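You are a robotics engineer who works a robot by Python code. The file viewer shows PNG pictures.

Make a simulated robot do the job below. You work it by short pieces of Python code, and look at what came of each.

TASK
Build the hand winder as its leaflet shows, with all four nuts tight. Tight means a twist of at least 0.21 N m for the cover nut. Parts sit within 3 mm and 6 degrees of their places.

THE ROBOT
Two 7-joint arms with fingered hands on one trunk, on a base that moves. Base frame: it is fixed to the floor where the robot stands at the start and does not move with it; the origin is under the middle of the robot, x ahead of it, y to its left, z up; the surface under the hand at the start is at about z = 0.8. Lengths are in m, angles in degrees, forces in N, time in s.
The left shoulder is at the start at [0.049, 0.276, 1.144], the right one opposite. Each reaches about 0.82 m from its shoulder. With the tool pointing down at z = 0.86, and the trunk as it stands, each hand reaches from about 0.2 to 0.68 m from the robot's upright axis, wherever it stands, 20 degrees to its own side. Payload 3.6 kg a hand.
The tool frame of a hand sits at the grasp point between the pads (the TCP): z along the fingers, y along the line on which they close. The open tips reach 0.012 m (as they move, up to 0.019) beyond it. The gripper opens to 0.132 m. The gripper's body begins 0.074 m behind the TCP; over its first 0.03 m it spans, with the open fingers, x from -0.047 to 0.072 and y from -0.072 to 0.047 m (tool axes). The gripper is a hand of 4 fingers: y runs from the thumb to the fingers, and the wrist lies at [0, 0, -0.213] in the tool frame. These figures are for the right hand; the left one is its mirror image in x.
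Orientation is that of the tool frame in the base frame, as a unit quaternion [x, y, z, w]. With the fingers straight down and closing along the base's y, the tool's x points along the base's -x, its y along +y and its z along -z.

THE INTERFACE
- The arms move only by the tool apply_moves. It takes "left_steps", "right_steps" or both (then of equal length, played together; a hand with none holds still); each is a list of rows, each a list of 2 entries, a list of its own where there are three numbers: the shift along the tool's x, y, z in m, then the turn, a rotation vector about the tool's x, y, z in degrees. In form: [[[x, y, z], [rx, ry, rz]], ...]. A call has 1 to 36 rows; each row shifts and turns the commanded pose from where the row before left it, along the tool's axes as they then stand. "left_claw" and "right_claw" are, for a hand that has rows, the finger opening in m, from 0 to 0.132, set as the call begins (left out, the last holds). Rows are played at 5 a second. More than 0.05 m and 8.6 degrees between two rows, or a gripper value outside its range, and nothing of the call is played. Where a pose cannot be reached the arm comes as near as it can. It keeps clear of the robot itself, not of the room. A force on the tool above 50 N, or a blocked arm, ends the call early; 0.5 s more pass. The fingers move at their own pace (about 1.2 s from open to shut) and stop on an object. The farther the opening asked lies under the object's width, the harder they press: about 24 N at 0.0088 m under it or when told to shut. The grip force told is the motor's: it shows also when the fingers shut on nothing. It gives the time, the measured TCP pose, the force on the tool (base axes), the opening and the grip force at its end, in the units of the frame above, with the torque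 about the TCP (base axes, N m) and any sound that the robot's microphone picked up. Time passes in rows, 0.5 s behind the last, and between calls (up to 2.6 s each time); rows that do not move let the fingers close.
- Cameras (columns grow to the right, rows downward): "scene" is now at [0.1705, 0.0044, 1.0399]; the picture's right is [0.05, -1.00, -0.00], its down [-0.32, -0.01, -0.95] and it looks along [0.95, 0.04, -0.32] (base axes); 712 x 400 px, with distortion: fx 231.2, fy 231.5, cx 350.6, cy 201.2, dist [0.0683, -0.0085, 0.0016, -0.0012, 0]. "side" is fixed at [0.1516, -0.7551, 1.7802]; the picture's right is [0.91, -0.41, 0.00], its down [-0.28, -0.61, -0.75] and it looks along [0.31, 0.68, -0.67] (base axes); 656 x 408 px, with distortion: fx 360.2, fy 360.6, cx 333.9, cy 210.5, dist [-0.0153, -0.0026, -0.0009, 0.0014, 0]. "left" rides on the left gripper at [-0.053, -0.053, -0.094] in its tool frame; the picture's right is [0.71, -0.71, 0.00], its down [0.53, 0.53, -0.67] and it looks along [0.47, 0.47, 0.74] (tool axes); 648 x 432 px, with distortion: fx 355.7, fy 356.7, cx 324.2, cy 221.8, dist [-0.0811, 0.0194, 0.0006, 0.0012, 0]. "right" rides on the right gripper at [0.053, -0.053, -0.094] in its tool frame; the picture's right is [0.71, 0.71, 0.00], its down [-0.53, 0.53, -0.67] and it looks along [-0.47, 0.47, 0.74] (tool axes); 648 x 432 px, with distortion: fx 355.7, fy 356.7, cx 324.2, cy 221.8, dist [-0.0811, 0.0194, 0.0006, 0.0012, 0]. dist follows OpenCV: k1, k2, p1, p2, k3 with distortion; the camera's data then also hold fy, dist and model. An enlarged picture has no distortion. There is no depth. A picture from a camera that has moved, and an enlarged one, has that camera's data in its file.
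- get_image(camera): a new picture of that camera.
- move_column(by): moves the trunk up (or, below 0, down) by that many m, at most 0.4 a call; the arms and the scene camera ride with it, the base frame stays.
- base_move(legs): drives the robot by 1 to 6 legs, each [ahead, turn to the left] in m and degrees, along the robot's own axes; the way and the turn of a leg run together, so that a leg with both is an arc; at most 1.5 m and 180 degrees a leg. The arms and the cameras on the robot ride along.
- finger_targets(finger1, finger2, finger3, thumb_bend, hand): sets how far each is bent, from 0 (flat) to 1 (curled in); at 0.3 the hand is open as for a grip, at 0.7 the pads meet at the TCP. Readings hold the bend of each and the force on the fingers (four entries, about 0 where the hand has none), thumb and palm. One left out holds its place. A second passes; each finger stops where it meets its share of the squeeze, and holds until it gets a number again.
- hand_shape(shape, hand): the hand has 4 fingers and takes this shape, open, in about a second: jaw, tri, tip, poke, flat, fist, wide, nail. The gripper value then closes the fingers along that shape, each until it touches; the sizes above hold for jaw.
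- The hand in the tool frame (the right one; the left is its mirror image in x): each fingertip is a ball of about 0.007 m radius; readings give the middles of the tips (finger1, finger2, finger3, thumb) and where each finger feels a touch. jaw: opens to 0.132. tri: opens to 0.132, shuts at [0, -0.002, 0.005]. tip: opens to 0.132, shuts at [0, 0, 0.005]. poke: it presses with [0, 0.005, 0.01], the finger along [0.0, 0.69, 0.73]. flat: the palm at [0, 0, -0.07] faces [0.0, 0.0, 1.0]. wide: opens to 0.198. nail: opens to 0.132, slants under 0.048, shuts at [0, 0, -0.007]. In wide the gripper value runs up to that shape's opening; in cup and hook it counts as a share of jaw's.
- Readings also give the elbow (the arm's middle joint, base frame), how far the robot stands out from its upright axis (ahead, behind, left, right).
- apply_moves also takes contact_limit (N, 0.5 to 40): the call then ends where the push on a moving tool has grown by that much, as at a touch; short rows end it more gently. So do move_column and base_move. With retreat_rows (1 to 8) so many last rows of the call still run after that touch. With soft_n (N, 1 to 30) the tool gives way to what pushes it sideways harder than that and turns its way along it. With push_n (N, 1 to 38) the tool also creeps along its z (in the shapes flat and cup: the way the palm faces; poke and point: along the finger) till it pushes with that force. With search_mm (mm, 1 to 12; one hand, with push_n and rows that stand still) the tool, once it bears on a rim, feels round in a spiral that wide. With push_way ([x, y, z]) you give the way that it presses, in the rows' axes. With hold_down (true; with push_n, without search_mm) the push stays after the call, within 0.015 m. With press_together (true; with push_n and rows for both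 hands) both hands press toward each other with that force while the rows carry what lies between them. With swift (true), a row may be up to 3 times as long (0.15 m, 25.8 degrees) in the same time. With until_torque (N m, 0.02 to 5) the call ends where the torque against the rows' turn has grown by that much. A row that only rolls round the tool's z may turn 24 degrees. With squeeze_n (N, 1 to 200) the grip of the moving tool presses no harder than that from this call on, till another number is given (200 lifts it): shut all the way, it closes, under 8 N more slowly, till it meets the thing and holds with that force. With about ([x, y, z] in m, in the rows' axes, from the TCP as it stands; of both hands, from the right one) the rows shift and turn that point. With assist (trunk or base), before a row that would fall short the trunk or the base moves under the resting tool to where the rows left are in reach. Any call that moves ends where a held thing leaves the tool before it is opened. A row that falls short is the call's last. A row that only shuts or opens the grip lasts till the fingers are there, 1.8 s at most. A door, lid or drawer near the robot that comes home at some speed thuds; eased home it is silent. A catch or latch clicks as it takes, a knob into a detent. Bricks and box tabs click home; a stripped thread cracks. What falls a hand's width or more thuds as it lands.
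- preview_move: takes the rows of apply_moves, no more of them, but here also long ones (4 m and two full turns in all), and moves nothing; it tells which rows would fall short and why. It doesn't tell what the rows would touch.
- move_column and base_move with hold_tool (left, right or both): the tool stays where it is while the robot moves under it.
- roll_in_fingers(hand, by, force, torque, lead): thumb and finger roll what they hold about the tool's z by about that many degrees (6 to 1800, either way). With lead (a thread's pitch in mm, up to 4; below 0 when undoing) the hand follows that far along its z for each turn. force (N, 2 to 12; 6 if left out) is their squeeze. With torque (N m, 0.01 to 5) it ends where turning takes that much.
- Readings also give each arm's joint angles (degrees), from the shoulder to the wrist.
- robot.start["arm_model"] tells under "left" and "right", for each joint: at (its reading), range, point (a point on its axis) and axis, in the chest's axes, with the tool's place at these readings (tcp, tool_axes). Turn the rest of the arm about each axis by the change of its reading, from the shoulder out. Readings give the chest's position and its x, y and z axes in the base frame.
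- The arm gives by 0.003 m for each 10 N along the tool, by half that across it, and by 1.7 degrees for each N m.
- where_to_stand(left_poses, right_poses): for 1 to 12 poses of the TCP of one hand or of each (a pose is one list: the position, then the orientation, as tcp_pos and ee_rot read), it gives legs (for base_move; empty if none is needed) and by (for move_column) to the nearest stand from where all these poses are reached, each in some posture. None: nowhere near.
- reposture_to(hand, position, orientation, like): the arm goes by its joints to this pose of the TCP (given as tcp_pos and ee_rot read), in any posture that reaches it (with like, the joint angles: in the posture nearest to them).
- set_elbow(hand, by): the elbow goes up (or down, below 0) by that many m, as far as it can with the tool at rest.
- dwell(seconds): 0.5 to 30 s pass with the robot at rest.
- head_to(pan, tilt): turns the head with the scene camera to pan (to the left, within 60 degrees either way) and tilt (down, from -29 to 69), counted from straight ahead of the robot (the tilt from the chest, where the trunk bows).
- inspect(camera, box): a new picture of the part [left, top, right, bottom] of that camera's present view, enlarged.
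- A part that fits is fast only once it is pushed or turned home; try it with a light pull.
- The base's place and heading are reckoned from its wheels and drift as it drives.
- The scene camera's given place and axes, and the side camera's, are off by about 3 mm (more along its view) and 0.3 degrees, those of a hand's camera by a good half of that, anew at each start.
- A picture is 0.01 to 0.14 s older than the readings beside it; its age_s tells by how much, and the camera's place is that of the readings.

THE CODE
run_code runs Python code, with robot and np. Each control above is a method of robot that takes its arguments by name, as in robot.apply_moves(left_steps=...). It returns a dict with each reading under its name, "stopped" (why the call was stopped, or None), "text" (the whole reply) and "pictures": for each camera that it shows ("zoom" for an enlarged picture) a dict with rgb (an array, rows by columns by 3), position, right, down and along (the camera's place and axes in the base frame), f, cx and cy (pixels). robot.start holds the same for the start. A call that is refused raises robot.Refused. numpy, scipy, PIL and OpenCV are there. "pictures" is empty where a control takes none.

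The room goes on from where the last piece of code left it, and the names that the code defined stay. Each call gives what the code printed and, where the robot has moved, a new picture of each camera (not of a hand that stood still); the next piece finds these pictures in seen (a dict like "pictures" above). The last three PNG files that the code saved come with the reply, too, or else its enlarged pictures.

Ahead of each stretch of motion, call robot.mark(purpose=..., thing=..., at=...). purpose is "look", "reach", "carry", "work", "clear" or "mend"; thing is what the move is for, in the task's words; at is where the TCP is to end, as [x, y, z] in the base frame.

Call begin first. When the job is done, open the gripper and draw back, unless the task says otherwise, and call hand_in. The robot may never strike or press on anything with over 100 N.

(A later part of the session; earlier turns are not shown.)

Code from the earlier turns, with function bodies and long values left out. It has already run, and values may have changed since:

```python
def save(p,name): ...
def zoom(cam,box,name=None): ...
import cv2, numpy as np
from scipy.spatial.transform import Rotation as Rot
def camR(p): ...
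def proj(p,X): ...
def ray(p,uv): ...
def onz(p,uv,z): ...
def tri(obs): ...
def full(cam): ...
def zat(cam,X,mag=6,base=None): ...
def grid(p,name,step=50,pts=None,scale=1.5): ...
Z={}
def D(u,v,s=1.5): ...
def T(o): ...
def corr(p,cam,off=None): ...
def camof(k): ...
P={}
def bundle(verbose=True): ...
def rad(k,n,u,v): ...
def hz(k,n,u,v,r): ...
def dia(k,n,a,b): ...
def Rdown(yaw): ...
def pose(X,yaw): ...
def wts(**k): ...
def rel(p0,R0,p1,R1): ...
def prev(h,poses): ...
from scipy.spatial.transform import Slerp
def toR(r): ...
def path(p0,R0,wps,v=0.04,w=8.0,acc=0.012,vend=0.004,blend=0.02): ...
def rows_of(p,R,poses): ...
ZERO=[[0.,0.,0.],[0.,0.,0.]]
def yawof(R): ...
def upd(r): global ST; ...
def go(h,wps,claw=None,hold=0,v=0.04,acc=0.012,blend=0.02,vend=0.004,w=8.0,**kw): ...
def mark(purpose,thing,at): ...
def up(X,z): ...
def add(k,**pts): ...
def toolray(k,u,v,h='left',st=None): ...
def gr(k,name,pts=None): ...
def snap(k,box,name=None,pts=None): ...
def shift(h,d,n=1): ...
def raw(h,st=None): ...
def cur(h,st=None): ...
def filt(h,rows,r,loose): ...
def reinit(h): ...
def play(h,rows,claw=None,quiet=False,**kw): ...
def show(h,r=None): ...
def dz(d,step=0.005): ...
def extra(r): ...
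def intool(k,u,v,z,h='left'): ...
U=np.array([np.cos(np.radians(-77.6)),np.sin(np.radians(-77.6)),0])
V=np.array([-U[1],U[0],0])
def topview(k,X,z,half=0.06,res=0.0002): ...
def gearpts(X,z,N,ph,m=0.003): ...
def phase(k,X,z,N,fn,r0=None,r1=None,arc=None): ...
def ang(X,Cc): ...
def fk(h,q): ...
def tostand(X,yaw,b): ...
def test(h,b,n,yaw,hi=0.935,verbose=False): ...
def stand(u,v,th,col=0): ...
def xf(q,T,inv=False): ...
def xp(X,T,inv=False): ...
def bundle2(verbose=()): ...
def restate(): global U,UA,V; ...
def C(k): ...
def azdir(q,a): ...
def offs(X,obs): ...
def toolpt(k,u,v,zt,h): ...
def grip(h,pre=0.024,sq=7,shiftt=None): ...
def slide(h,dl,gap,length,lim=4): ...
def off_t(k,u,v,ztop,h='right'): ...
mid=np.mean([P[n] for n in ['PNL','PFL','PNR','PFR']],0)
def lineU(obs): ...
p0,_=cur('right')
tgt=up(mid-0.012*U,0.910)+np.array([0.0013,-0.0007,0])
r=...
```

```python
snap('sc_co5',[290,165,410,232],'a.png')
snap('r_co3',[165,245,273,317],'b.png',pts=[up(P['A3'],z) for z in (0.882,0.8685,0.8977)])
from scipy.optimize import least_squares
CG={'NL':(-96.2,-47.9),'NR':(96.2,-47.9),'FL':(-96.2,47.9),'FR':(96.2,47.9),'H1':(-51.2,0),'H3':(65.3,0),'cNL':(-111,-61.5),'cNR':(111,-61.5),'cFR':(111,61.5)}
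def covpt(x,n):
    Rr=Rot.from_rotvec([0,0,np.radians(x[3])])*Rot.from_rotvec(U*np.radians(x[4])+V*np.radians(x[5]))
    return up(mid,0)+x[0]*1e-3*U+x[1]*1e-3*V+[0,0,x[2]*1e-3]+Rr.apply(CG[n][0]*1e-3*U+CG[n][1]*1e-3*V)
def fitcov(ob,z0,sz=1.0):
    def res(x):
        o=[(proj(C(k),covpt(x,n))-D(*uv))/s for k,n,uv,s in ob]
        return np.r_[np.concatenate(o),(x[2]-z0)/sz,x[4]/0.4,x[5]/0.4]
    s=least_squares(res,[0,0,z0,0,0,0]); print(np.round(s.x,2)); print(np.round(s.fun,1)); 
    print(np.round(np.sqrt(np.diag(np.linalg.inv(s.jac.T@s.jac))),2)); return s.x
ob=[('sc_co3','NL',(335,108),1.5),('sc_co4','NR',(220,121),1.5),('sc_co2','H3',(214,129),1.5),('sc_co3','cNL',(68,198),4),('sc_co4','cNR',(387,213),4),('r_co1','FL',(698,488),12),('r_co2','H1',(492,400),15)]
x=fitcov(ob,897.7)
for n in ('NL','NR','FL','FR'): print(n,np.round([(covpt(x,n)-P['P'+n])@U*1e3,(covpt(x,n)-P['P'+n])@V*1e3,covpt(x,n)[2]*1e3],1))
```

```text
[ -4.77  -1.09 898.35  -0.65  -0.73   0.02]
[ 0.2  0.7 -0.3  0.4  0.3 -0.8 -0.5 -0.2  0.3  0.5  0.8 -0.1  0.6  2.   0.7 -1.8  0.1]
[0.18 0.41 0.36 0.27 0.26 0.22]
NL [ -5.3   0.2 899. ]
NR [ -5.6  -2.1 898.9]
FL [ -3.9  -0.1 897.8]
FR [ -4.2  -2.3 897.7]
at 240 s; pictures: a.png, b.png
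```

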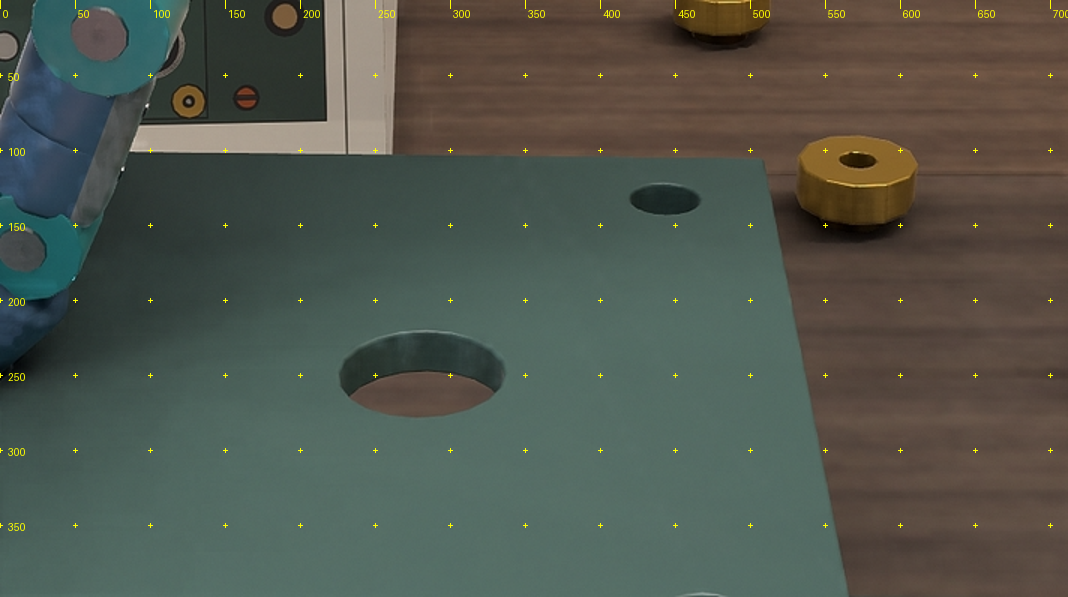

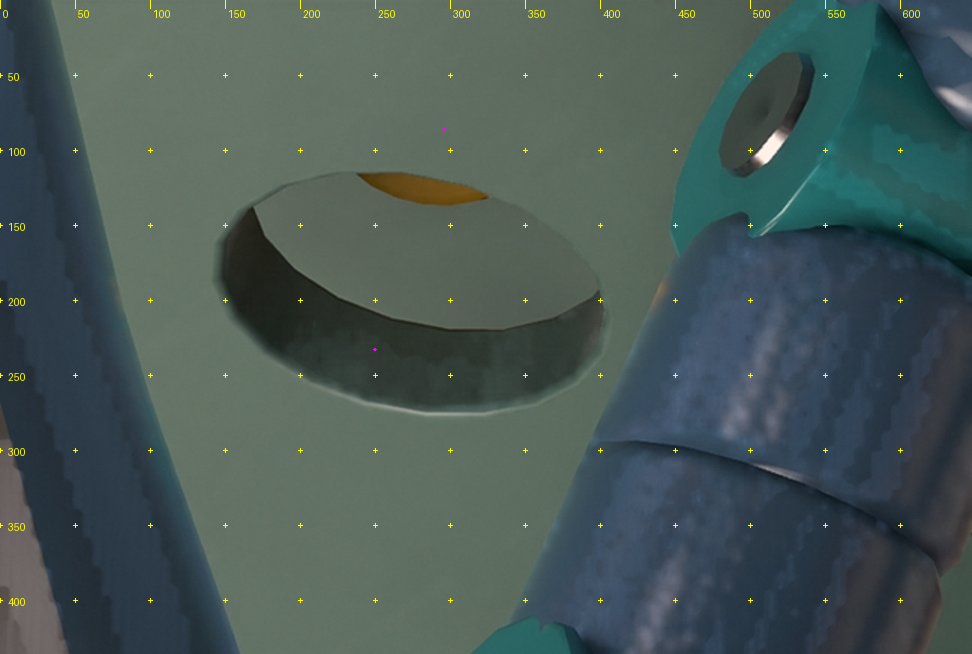

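```python
ob+= [('sc_co5','FR',(665,199),1.5),('sc_co5','cFR',(763,159),4),('r_co3','H3',(412,294),10)]
x=fitcov(ob,897.7)
def covfix(x,dzz,n=3,tilt=True):
    p,R=cur('right'); c=up(mid,0)+x[0]*1e-3*U+x[1]*1e-3*V+[0,0,x[2]*1e-3]
    Rr=Rot.from_rotvec([0,0,np.radians(x[3])])*(Rot.from_rotvec(U*np.radians(x[4])+V*np.radians(x[5])) if tilt else Rot.identity())
    p2=up(mid,x[2]*1e-3+dzz)+Rr.inv().apply(p-c); R2=Rr.inv()*R
    sl=Slerp([0,1],Rot.from_quat([R.as_quat(),R2.as_quat()]))
    return rows_of(p,R,[(p+(p2-p)*t,sl(t)) for t in np.linspace(0,1,n+1)[1:]])
rows=covfix(x,-0.0075,4); print(np.round(np.array(rows[0])*[[4e3],[4]],2))
r=play('right',rows+[ZERO])
snap('sc_cp3',[105,222,225,289],'a.png',pts=[up(P['PNL'],z) for z in (0.8605,0.8665,0.8808,0.8908)])
snap('sc_cp4',[345,222,465,289],'b.png',pts=[up(P['PNR'],z) for z in (0.8605,0.8665,0.8808,0.8908)]+[P['K1'],P['K2']])
snap('sc_cp5',[290,165,410,232],'c.png',pts=[up(P['PFR'],0.8908),up(P['A3'],0.8908)])
```

```text
[ -4.95  -0.61 897.99  -0.33  -0.74   0.25]
[ 0.3  0.8 -0.3  0.3 -0.1 -0.5 -0.5 -0.1  0.3  0.3  1.5 -0.6  0.9  1.9  0.6 -0.   0.3 -0.  -0.2  0.1  0.3 -1.8  0.6]
[0.13 0.24 0.2  0.16 0.19 0.15]
[[-4.89  0.44  7.5 ]
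 [-0.74 -0.26 -0.33]]
right t 241.6 read [ 0.494  -0.006   0.9014] est [ 0.4939 -0.007   0.9018] yaw -77.7 zax [0.0097 0.0025] F [0.7, -0.3, -4.6] M [0.03, 0.0, -0.01] w 0.0551 grip 22.0 stopped: None
   tips [[0.0318, -0.0009, 0.0048], [0.0006, 0.0388, 0.0054], [-0.0175, -0.0003, 0.0058], [-0.0004, -0.0391, 0.0042]] ff [18.6, 18.7, 18.2, 0.1, 18.6, 0.1] q [81.1, 30.8, -69.9, 106.1, -96.4, 92.7, -65.6]
at 242 s; pictures: scene, right, side, a.png, b.png, c.png
```

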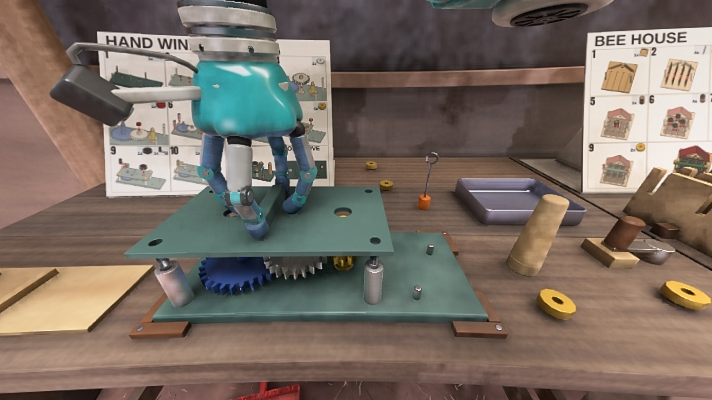

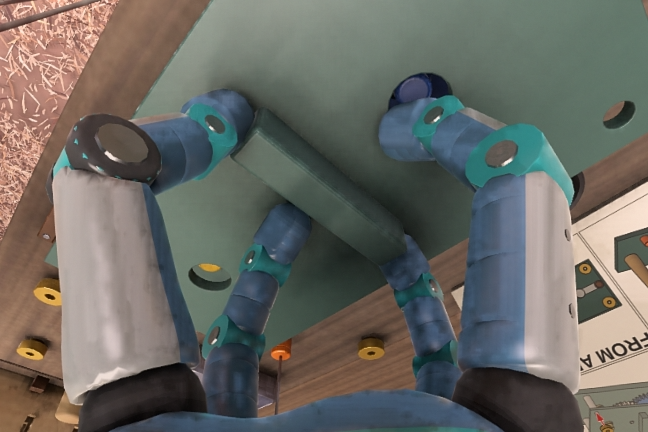

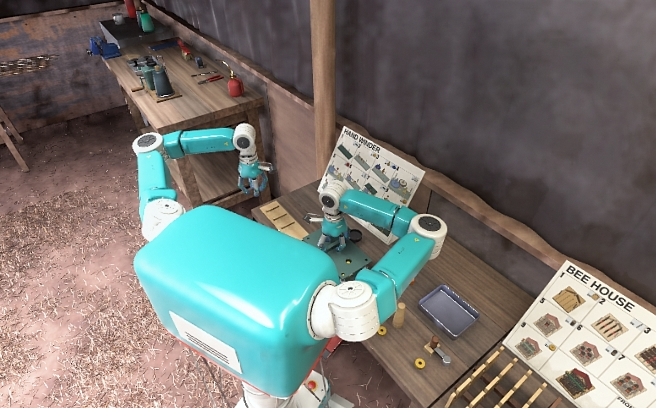

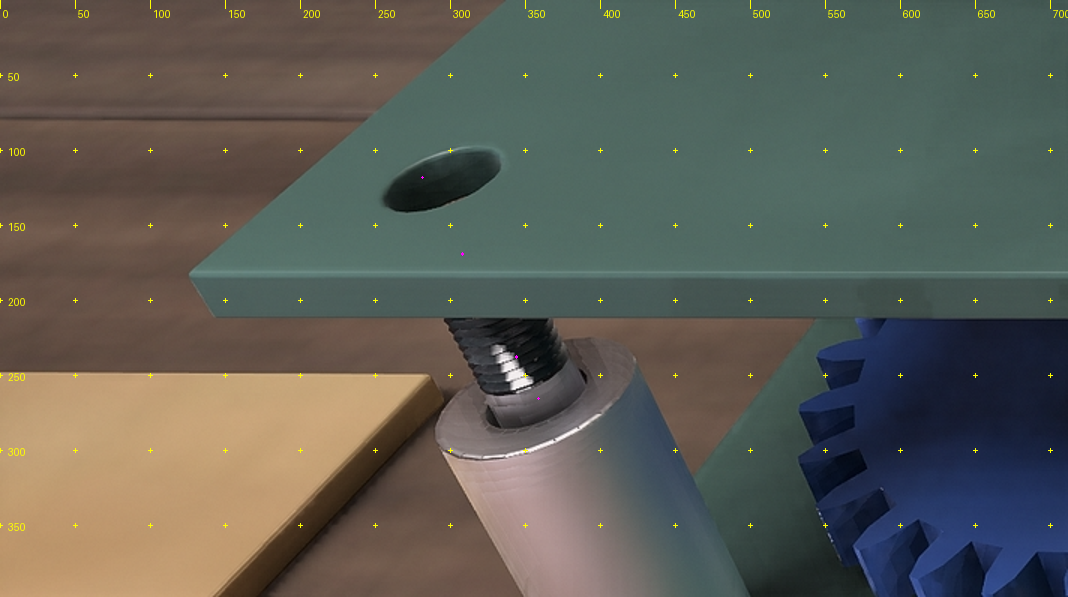

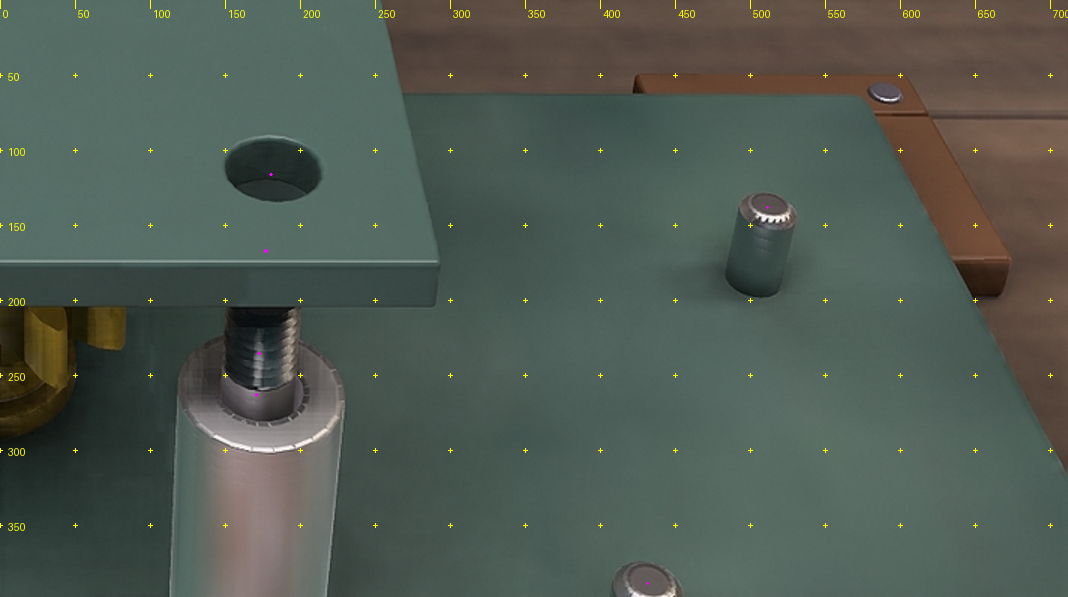

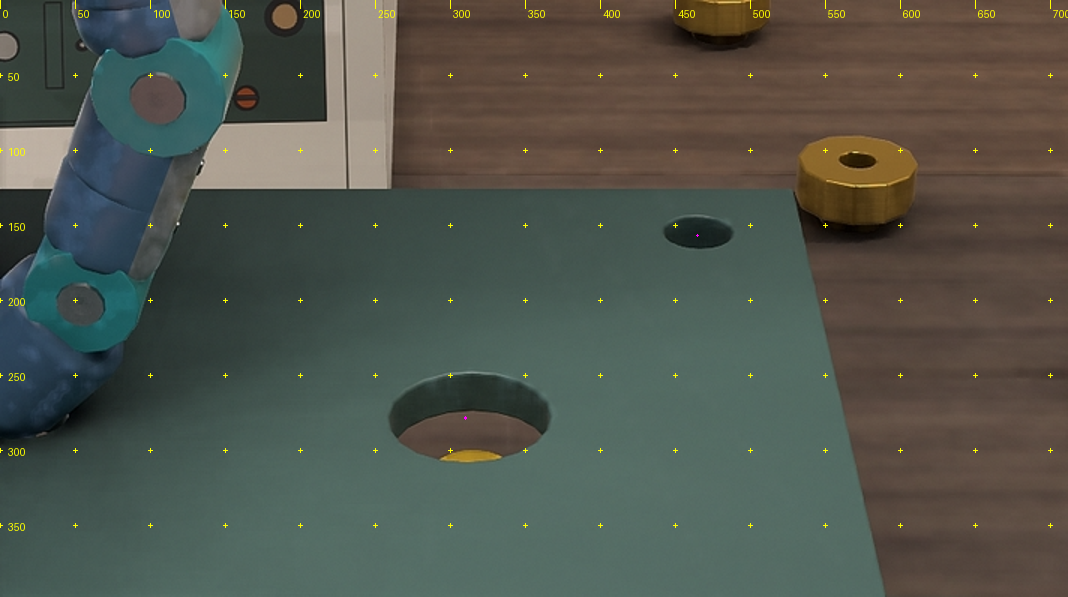

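```python
for a,b in (('r_cp1','r_co1'),('r_cp2','r_co2'),('r_cp3','r_co3')): pass
snap('r_cp1',[540,60,648,132]); snap('r_cp2',[365,55,473,127],'a.png',pts=[up(P['A1'],z) for z in (0.882,0.8685,0.8908)]); snap('r_cp3',[165,245,273,317],'b.png',pts=[up(P['A3'],z) for z in (0.882,0.8685,0.8908)])
ob=[('sc_cp3','NL',(442,179),1.5),('sc_cp4','NR',(273,168),1.5),('sc_cp5','H3',(470,417),1.5),('sc_cp5','FR',(698,232),1.5),('sc_cp3','cNL',(189,273),4),('sc_cp4','cNR',(439,261),4),('sc_cp5','cFR',(793,189),4),('r_cp1','FL',(698,488),12),('r_cp2','H1',(492,400),15),('r_cp3','H3',(412,294),10)]
x=fitcov(ob,890.3)
for n in ('NL','NR','FL','FR'): print(n,np.round([(covpt(x,n)-P['P'+n])@U*1e3,(covpt(x,n)-P['P'+n])@V*1e3,covpt(x,n)[2]*1e3],1))
```

```text
[  0.6    1.43 890.02   0.18   0.2   -0.12]
[ 0.5 -0.4 -0.   0.2  0.  -0.7  0.7 -0.  -0.1 -0.4  0.3  0.1  0.2 -0.   0.8 -2.8  0.2 -0.  -0.6 -2.1 -0.3  0.5 -0.3]
[0.13 0.24 0.21 0.17 0.2  0.16]
NL [  0.8   1.3 889.7]
NR [  0.4   1.8 890.1]
FL [  0.7   1.  890. ]
FR [  0.5   1.6 890.4]
at 242 s; pictures: a.png, b.png
```

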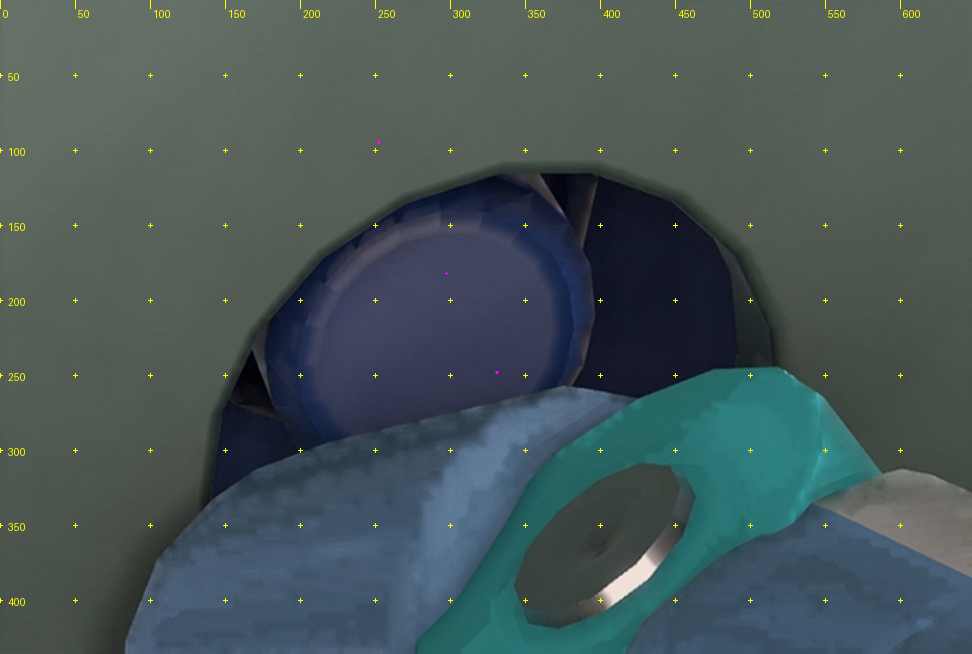

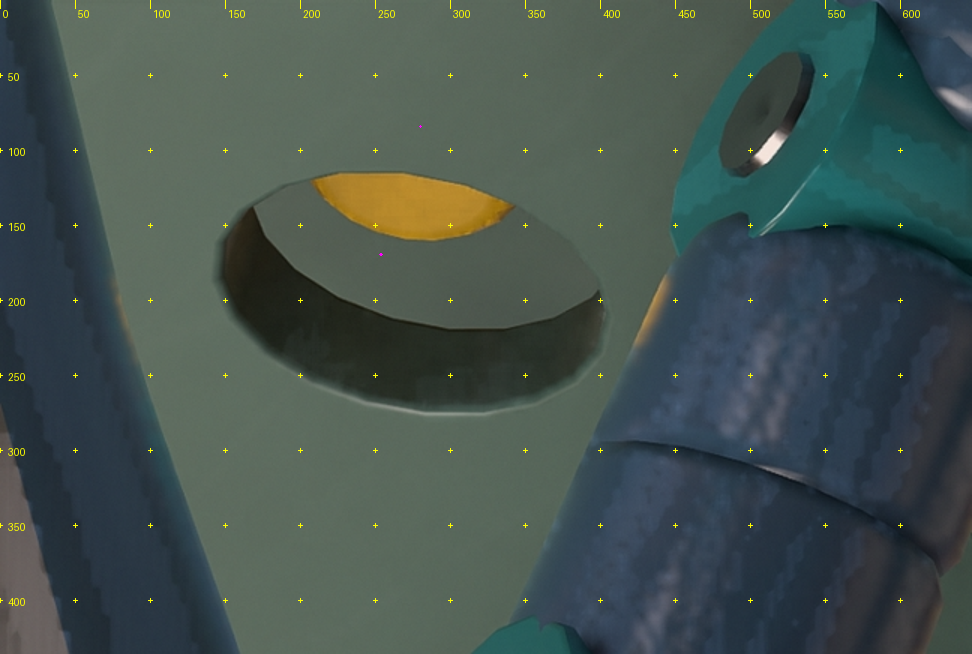

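```python
x2=fitcov(ob[:7],890.3)
a=onz(C('r_cp2'),D(492,400),0.8902); b=onz(C('r_cp2'),D(436,338),0.882); print('H1-A1',(a-b)@U*1e3,(a-b)@V*1e3)
print(np.round([(covpt(x2,'H1')-P['A1'])@U*1e3,(covpt(x2,'H1')-P['A1'])@V*1e3],2))
# stub radius
for uv in ((594,300),(267,345),(500,176)): print(np.linalg.norm((onz(C('r_cp2'),D(*uv),0.8808)-b)[:2])*1e3)
for uv in ((775,350),(212,450),(550,166)): print(np.linalg.norm((onz(C('r_cp2'),D(*uv),0.8902)-a)[:2])*1e3)
```

```text
[  0.53   1.44 889.9    0.3    0.15  -0.07]
[ 0.1  0.1 -0.   0.1 -0.2 -0.5  0.1  0.3 -0.3 -0.2  0.3 -0.  -0.   0.1 -0.4  0.4 -0.2]
[0.14 0.3  0.22 0.2  0.22 0.19]
H1-A1 -0.9179432827161128 -0.7184757698348406
[0.57 1.19]
6.017962211647391
6.022693010696257
5.661371013969855
9.587580112271533
9.693169555806678
7.944268162173021
at 242 s; pictures: none, as the robot has not moved
```

```python
def circ(k,pts,z,r0=None):
    X=np.array([onz(C(k),D(*p),z)[:2] for p in pts]); 
    f=lambda x: np.linalg.norm(X-x[:2],axis=1)-(x[2] if r0 is None else r0)
    s=least_squares(f,np.r_[X.mean(0),0.008]); print('  r',round(s.x[2]*1e3,2),'res',np.round(s.fun*1e3,2)); return np.r_[s.x[:2],z]
a=circ('r_cp2',[(210,480),(212,415),(250,330),(318,252),(400,194),(500,162),(600,162),(680,193),(745,270),(776,335)],0.8902)
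b=circ('r_cp2',[(267,345),(272,322),(305,265),(505,177),(555,200),(588,255),(594,320),(578,372),(280,420)],0.8808)
b2=circ('r_cp2',[(312,370),(330,300),(395,245),(470,222),(530,245),(555,300),(548,360),(330,430)],0.882)
print('H1-A1',(a-b)@U*1e3,(a-b)@V*1e3,(a-b2)@U*1e3,(a-b2)@V*1e3)
print(np.round(proj(C('r_cp2'),a)*1.5))
```

```text
r 9.85 res [-0.09  0.12  0.03 -0.07 -0.01 -0.01  0.04  0.06 -0.14  0.08]
  r 6.04 res [ 0.09  0.04 -0.26  0.02  0.15  0.01 -0.04 -0.1   0.09]
  r 4.51 res [-0.02 -0.01 -0.21  0.1   0.19 -0.02 -0.16  0.12]
H1-A1 -0.10973123752722587 0.20941583813525563 -0.1549933582403861 0.3693405383972119
[489. 446.]
at 242 s; pictures: none, as the robot has not moved
```

```python
rows=covfix(np.array([0.25,0.8,890,0.22,0,0]),-0.001,1)
r=play('right',rows+shift('right',[0,0,-0.0062],4)+[ZERO]*2,contact_limit=4)
print(r['right_touch'],r.get('right_mean force'))
snap('sc_cq3',[105,222,225,289],'a.png',pts=[up(P['PNL'],z) for z in (0.8808,0.8828)])
snap('sc_cq4',[345,222,465,289],'b.png',pts=[up(P['PNR'],z) for z in (0.8808,0.8828)])
snap('sc_cq5',[290,165,410,232],'c.png',pts=[up(P['PFR'],0.8828),up(P['A3'],0.8828)])
```

```text
right t 243.4 read [ 0.4935 -0.0062  0.8949] est [ 0.4932 -0.0067  0.8947] yaw -78.0 zax [0.0113 0.0012] F [0.3, -1.1, -3.9] M [0.02, 0.02, 0.02] w 0.0551 grip 22.2 stopped: None
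   tips [[0.0318, -0.0009, 0.0048], [0.0006, 0.0388, 0.0054], [-0.0175, -0.0003, 0.0058], [-0.0004, -0.0391, 0.0042]] ff [18.6, 18.7, 18.2, 0.1, 18.6, 0.1] q [80.6, 30.5, -70.5, 106.2, -97.2, 92.3, -65.1]
[[0.0309, 0.0002, 0.0135], [0.0003, 0.0341, 0.0049], [-0.016, 0.0006, 0.0127], [-0.0004, -0.0354, 0.0053]] [0.06, 0.11, -4.47]
at 243 s; pictures: scene, right, side, a.png, b.png, c.png
```

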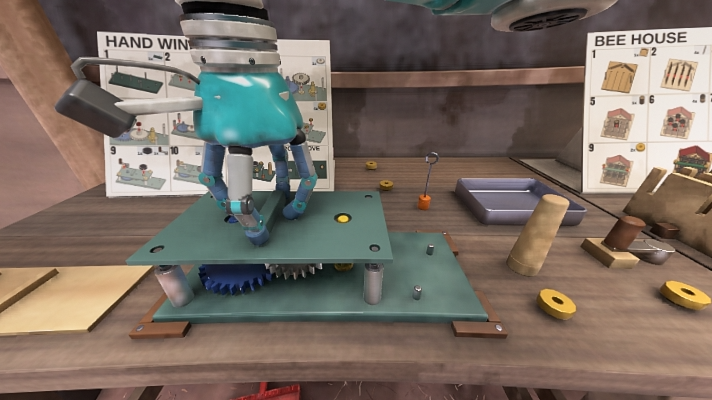

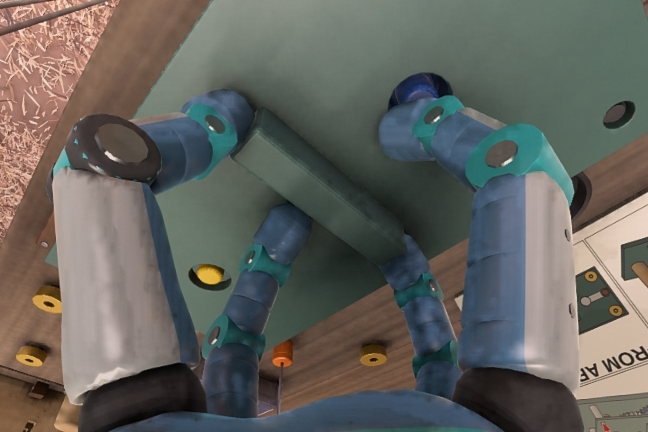

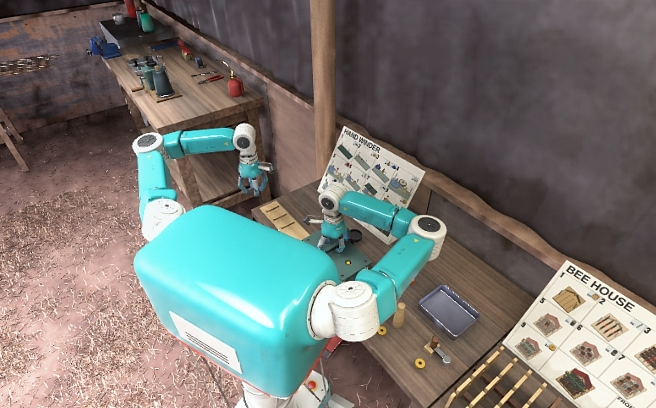

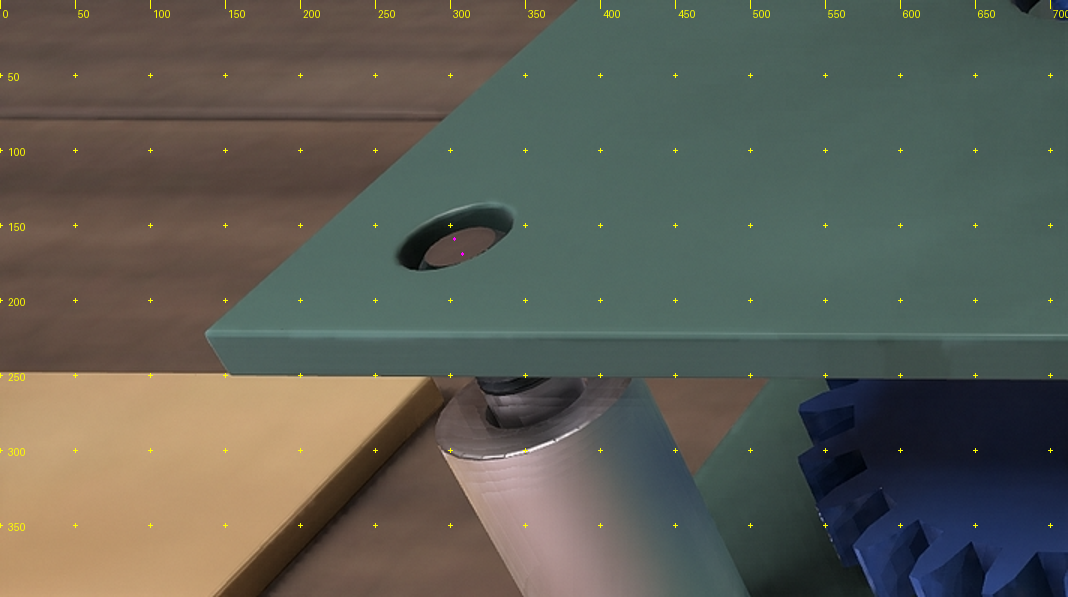

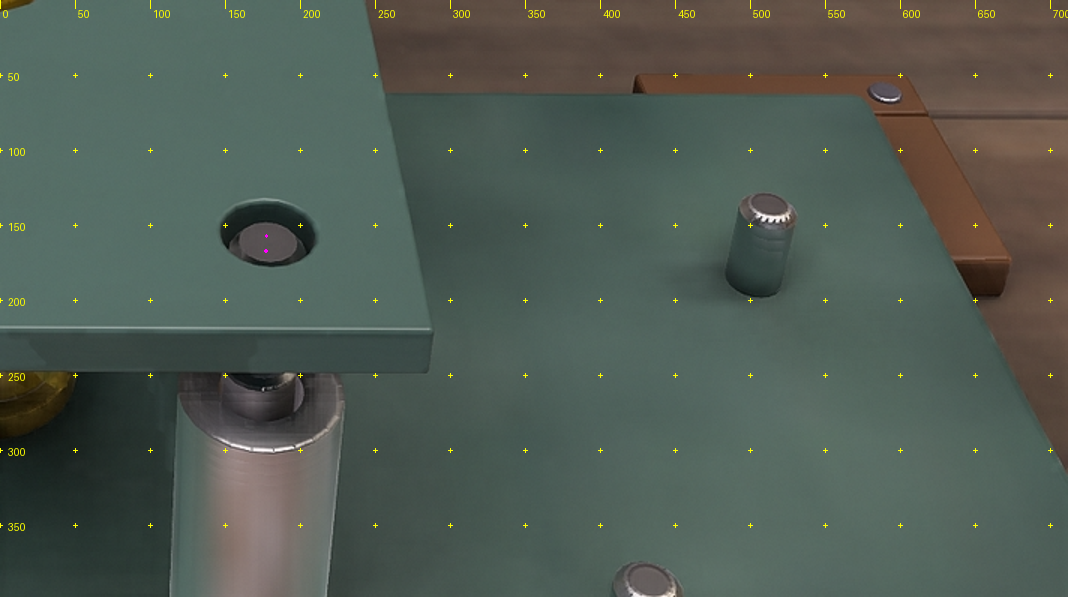

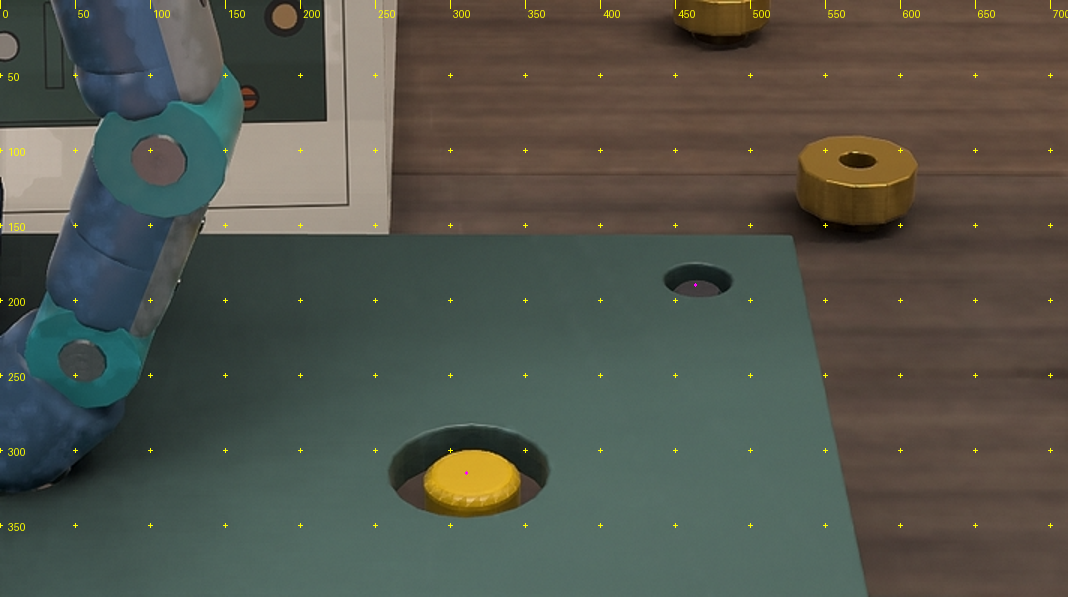

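```python
r=upd(robot.finger_targets(finger1=0.32,hand='right'))
show('right'); print(r['right_touch'],r['right_bend'],r['stopped'])
snap('r_cr',[0,0,648,432],'a.png')
snap('sc_cr',[110,170,410,338],'b.png')
```

```text
right t 244.7 read [ 0.493  -0.0066  0.8952] est [ 0.4932 -0.0067  0.8947] yaw -78.0 zax [0.0113 0.0012] F [-2.5, -2.8, -4.6] M [0.05, 0.04, 0.06] w 0.0473 grip 21.7 stopped: None
   tips [[0.0496, -0.0002, 0.0058], [-0.0001, 0.0399, 0.0055], [-0.0093, 0.0001, 0.0013], [0.0002, -0.0367, 0.0059]] ff [5.4, 14.2, 5.6, 0.0, 17.5, 0.0] q [80.6, 30.5, -70.4, 106.2, -97.1, 92.3, -65.0]
[[0.0527, -0.0038, 0.0119], [-0.001, 0.036, 0.0051], [-0.0045, 0.0003, 0.0008], [-0.0009, -0.0339, 0.0042]] [0.44, 0.5, 0.71, 0.51] None
at 245 s; pictures: scene, right, side, a.png, b.png
```

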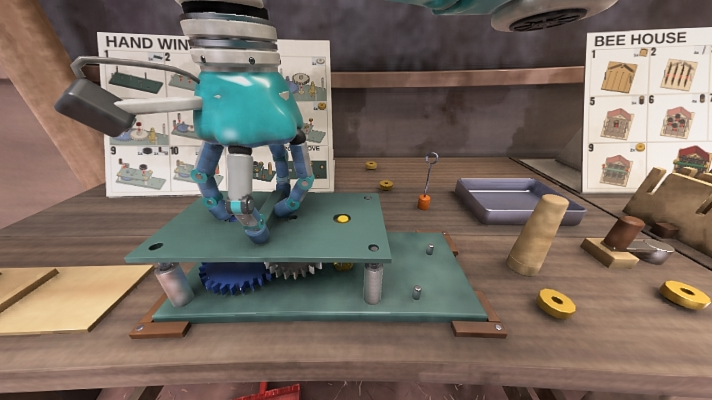

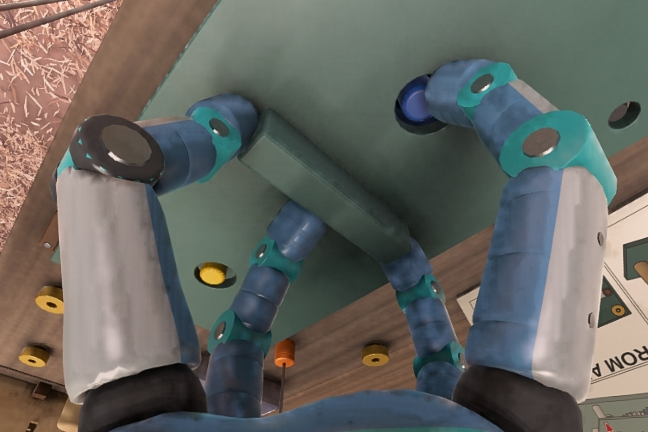

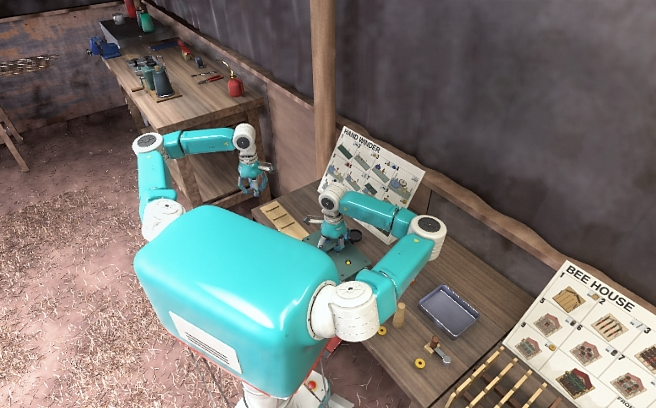

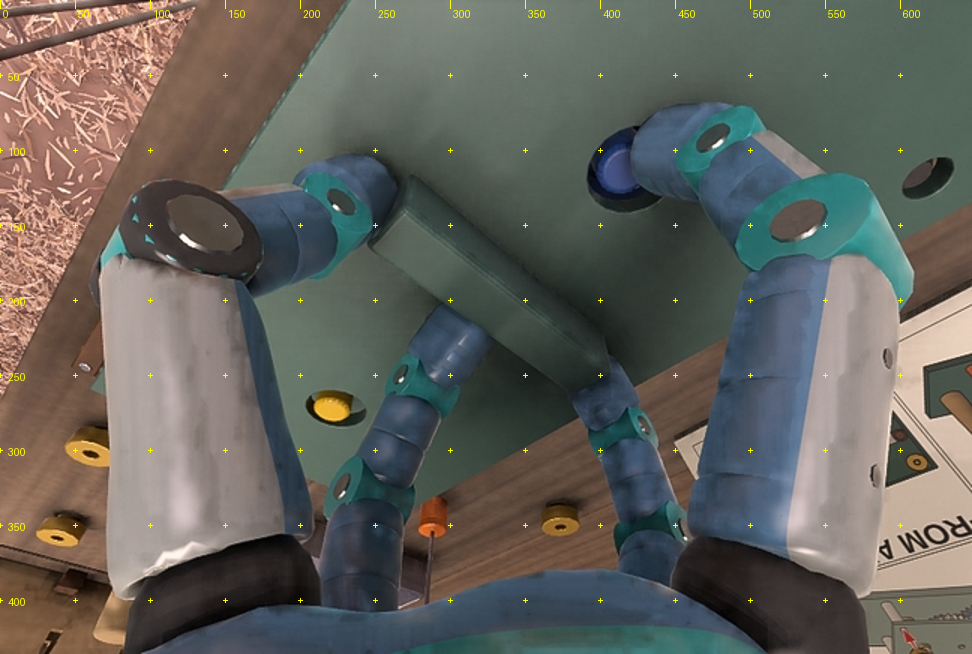

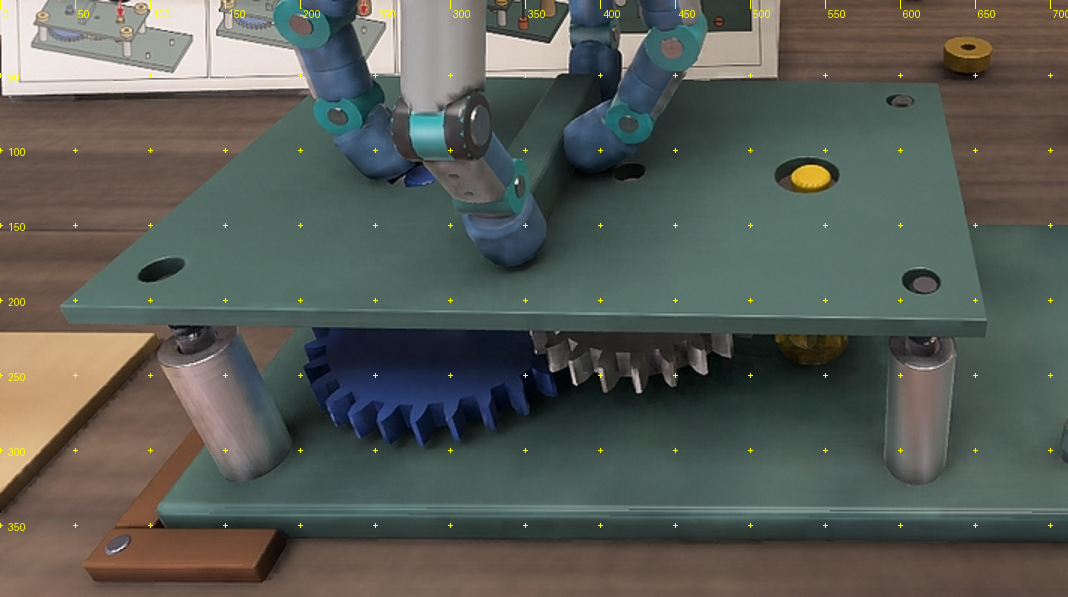

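```python
r=play('right',shift('right',[0,0,-0.004],4)+[ZERO]*2,contact_limit=8)
print(r['right_touch'],r['right_bend'],r.get('right_mean force'))
snap('sc_cr',[110,170,410,338],'b.png')
```

```text
right t 246.2 read [ 0.493  -0.0076  0.8917] est [ 0.4932 -0.0069  0.8909] yaw -78.0 zax [ 0.0072 -0.0007] F [-2.0, -2.2, -3.9] M [0.03, 0.08, 0.02] w 0.0599 grip 19.5 stopped: None
   tips [[0.0652, 0.0, 0.0061], [-0.0001, 0.0399, 0.0055], [-0.0072, 0.0006, 0.0005], [0.0002, -0.0367, 0.0059]] ff [0.0, 14.5, 6.9, 0.0, 17.7, 0.0] q [80.2, 30.4, -70.8, 106.0, -97.4, 91.9, -65.1]
[None, [0.0002, 0.036, 0.0045], [-0.004, 0.0, 0.0009], [0.0005, -0.0336, 0.0054]] [0.34, 0.5, 0.71, 0.51] [-1.97, -1.68, -3.85]
at 246 s; pictures: scene, right, side, b.png
```

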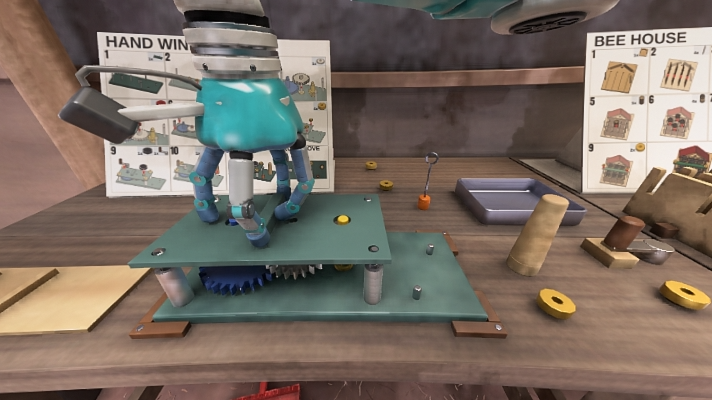

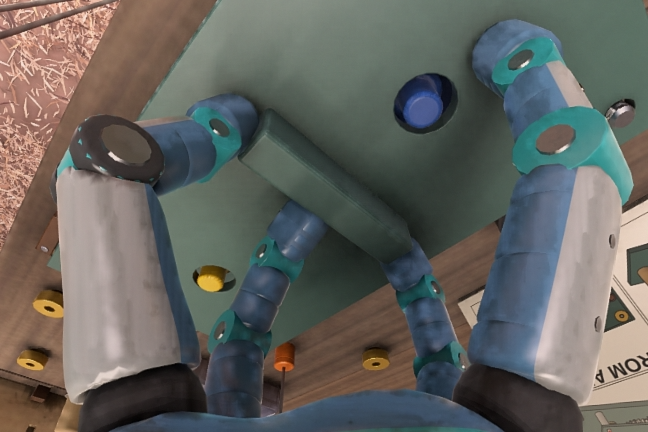

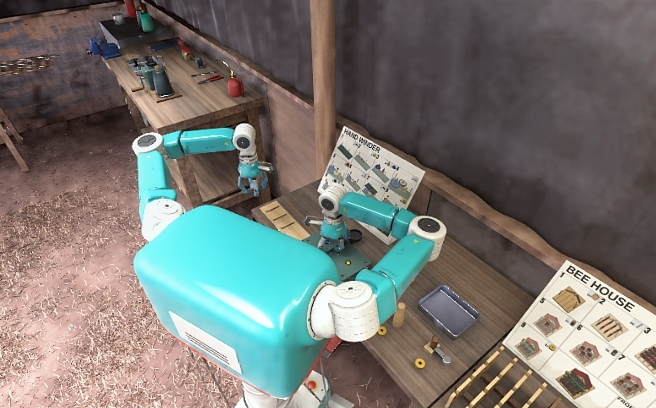

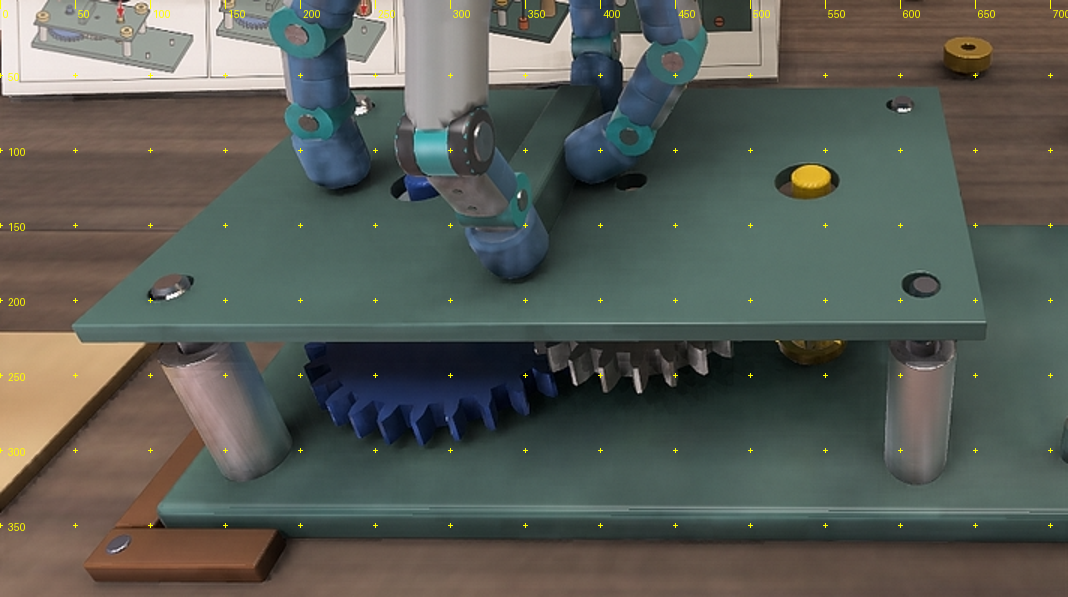

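```python
r=play('right',shift('right',[-0.0005,-0.0004,-0.002],1)+shift('right',[0,0,-0.0135],7),contact_limit=6)
print(r['right_touch'],r['right_bend'],r.get('right_mean force'))
snap('sc_cr',[110,170,410,338],'b.png',pts=[up(P[k],0.8665) for k in('PNL','PNR','PFL','PFR')])
```

```text
>> stopped in row 8 (right hand): the force on the tool changed by as much as was asked; the commanded pose now lies on the row's line, as far along as the tool got
right t 248.3 read [ 0.4921 -0.0079  0.8797] est [ 0.4924 -0.0075  0.8797] yaw -78.1 zax [0.011 0.004] F [-3.0, -2.9, -2.0] M [0.07, -0.05, -0.02] w 0.0636 grip 17.7 stopped: stopped in row 8 (right hand): the force on the tool changed by as much as was asked; the commanded pose now lies on the row's line, as far along as the tool got
   tips [[0.0687, -0.0007, 0.006], [-0.0001, 0.0399, 0.0055], [-0.0072, 0.0006, 0.0005], [0.0002, -0.0367, 0.0059]] ff [0.8, 11.7, 6.7, 0.0, 17.1, 0.0] q [79.3, 30.3, -71.7, 106.3, -98.9, 91.0, -64.9]
[[0.0698, 0.0002, 0.0122], [0.0001, 0.037, 0.005], [-0.0043, 0.0002, 0.0009], [-0.0002, -0.0334, 0.0052]] [0.32, 0.5, 0.71, 0.51] None
at 248 s; pictures: scene, right, side, b.png
```

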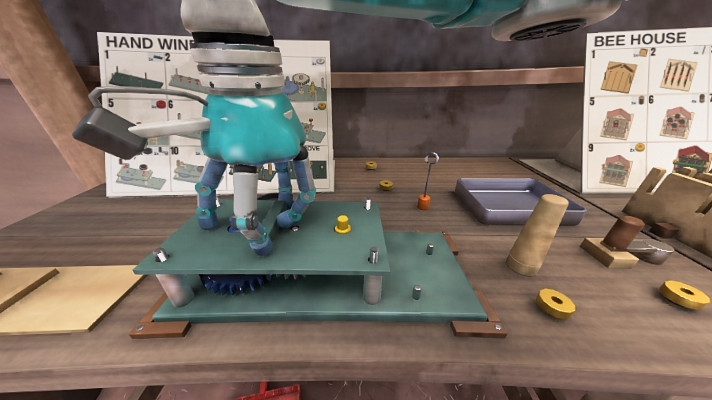

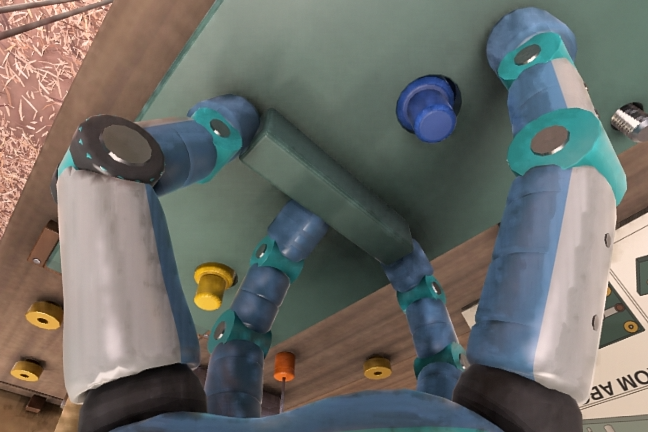

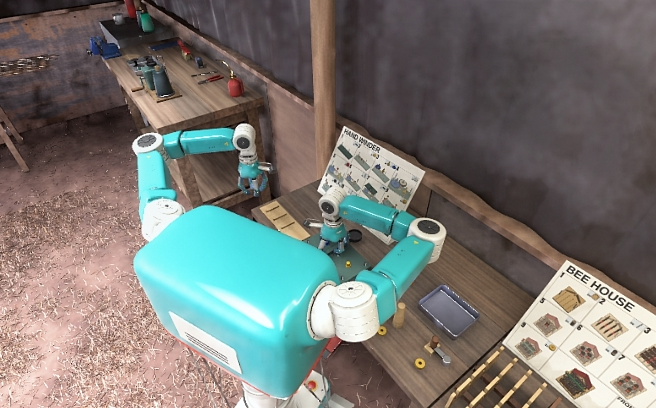

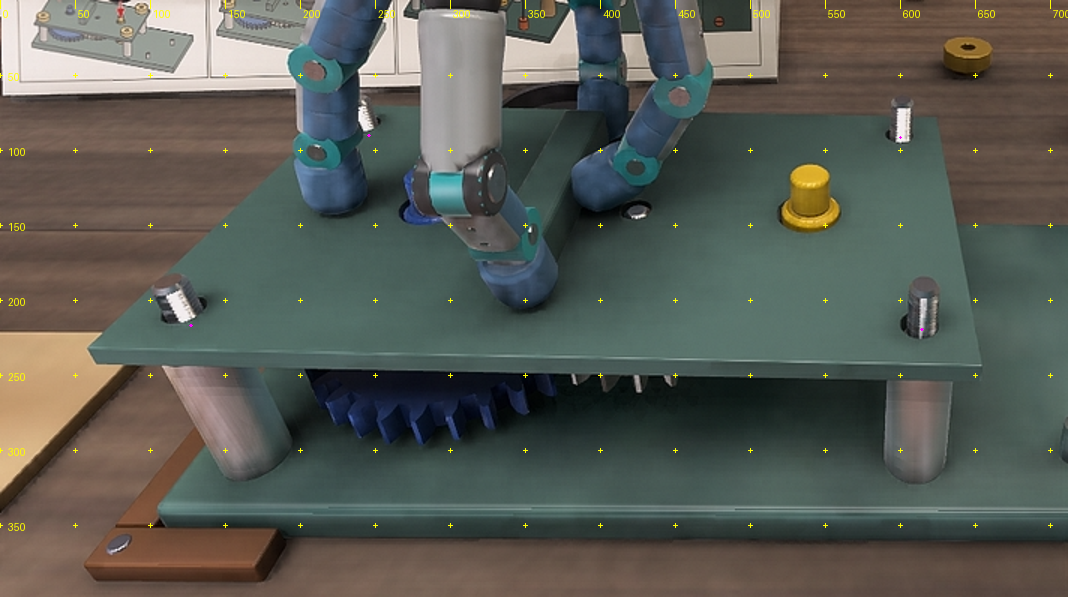

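```python
r=play('right',shift('right',[-0.0003,-0.0003,-0.0015],1),quiet=True)
p0,_=cur('right')
mark('clear','cover',up(p0,0.915))
r=upd(robot.finger_targets(finger2=0.45,thumb_bend=0.45,finger3=0.66,hand='right'))
show('right'); print(r['right_touch'],r['right_bend'],r['stopped'])
snap('sc_cr',[110,170,410,338],'b.png',pts=[up(P[k],0.8665) for k in('PNL','PNR','PFL','PFR')])
print(prev('right',[(up(p0,0.92),282),(up(P['N2'],0.92),315),(up(P['N2'],0.814),315)]))
```

```text
right t 250.3 read [ 0.4936 -0.0074  0.8803] est [ 0.4921 -0.0079  0.8789] yaw -78.1 zax [0.0141 0.0015] F [1.0, 1.4, 4.0] M [0.12, 0.07, 0.06] w 0.0688 grip 2.4 stopped: None
   tips [[0.0705, 0.0001, 0.004], [0.0005, 0.0409, 0.0051], [-0.0158, 0.0002, 0.0017], [-0.0001, -0.0456, 0.005]] ff [1.2, 3.0, 0.0, 0.1, 1.4, 0.1] q [79.3, 30.2, -71.8, 106.1, -99.0, 91.1, -64.9]
[[0.0709, -0.0015, 0.0109], [0.001, 0.0379, 0.008], None, [0.0039, -0.0496, 0.0119]] [0.32, 0.49, 0.66, 0.46] None
every row is in reach
right fingertips at the last pose, as now bent (base frame): [[0.699, -0.061, 0.81], [0.778, -0.082, 0.81], [0.76, -0.122, 0.813], [0.716, -0.143, 0.81]]
at 250 s; pictures: scene, right, side, b.png
```

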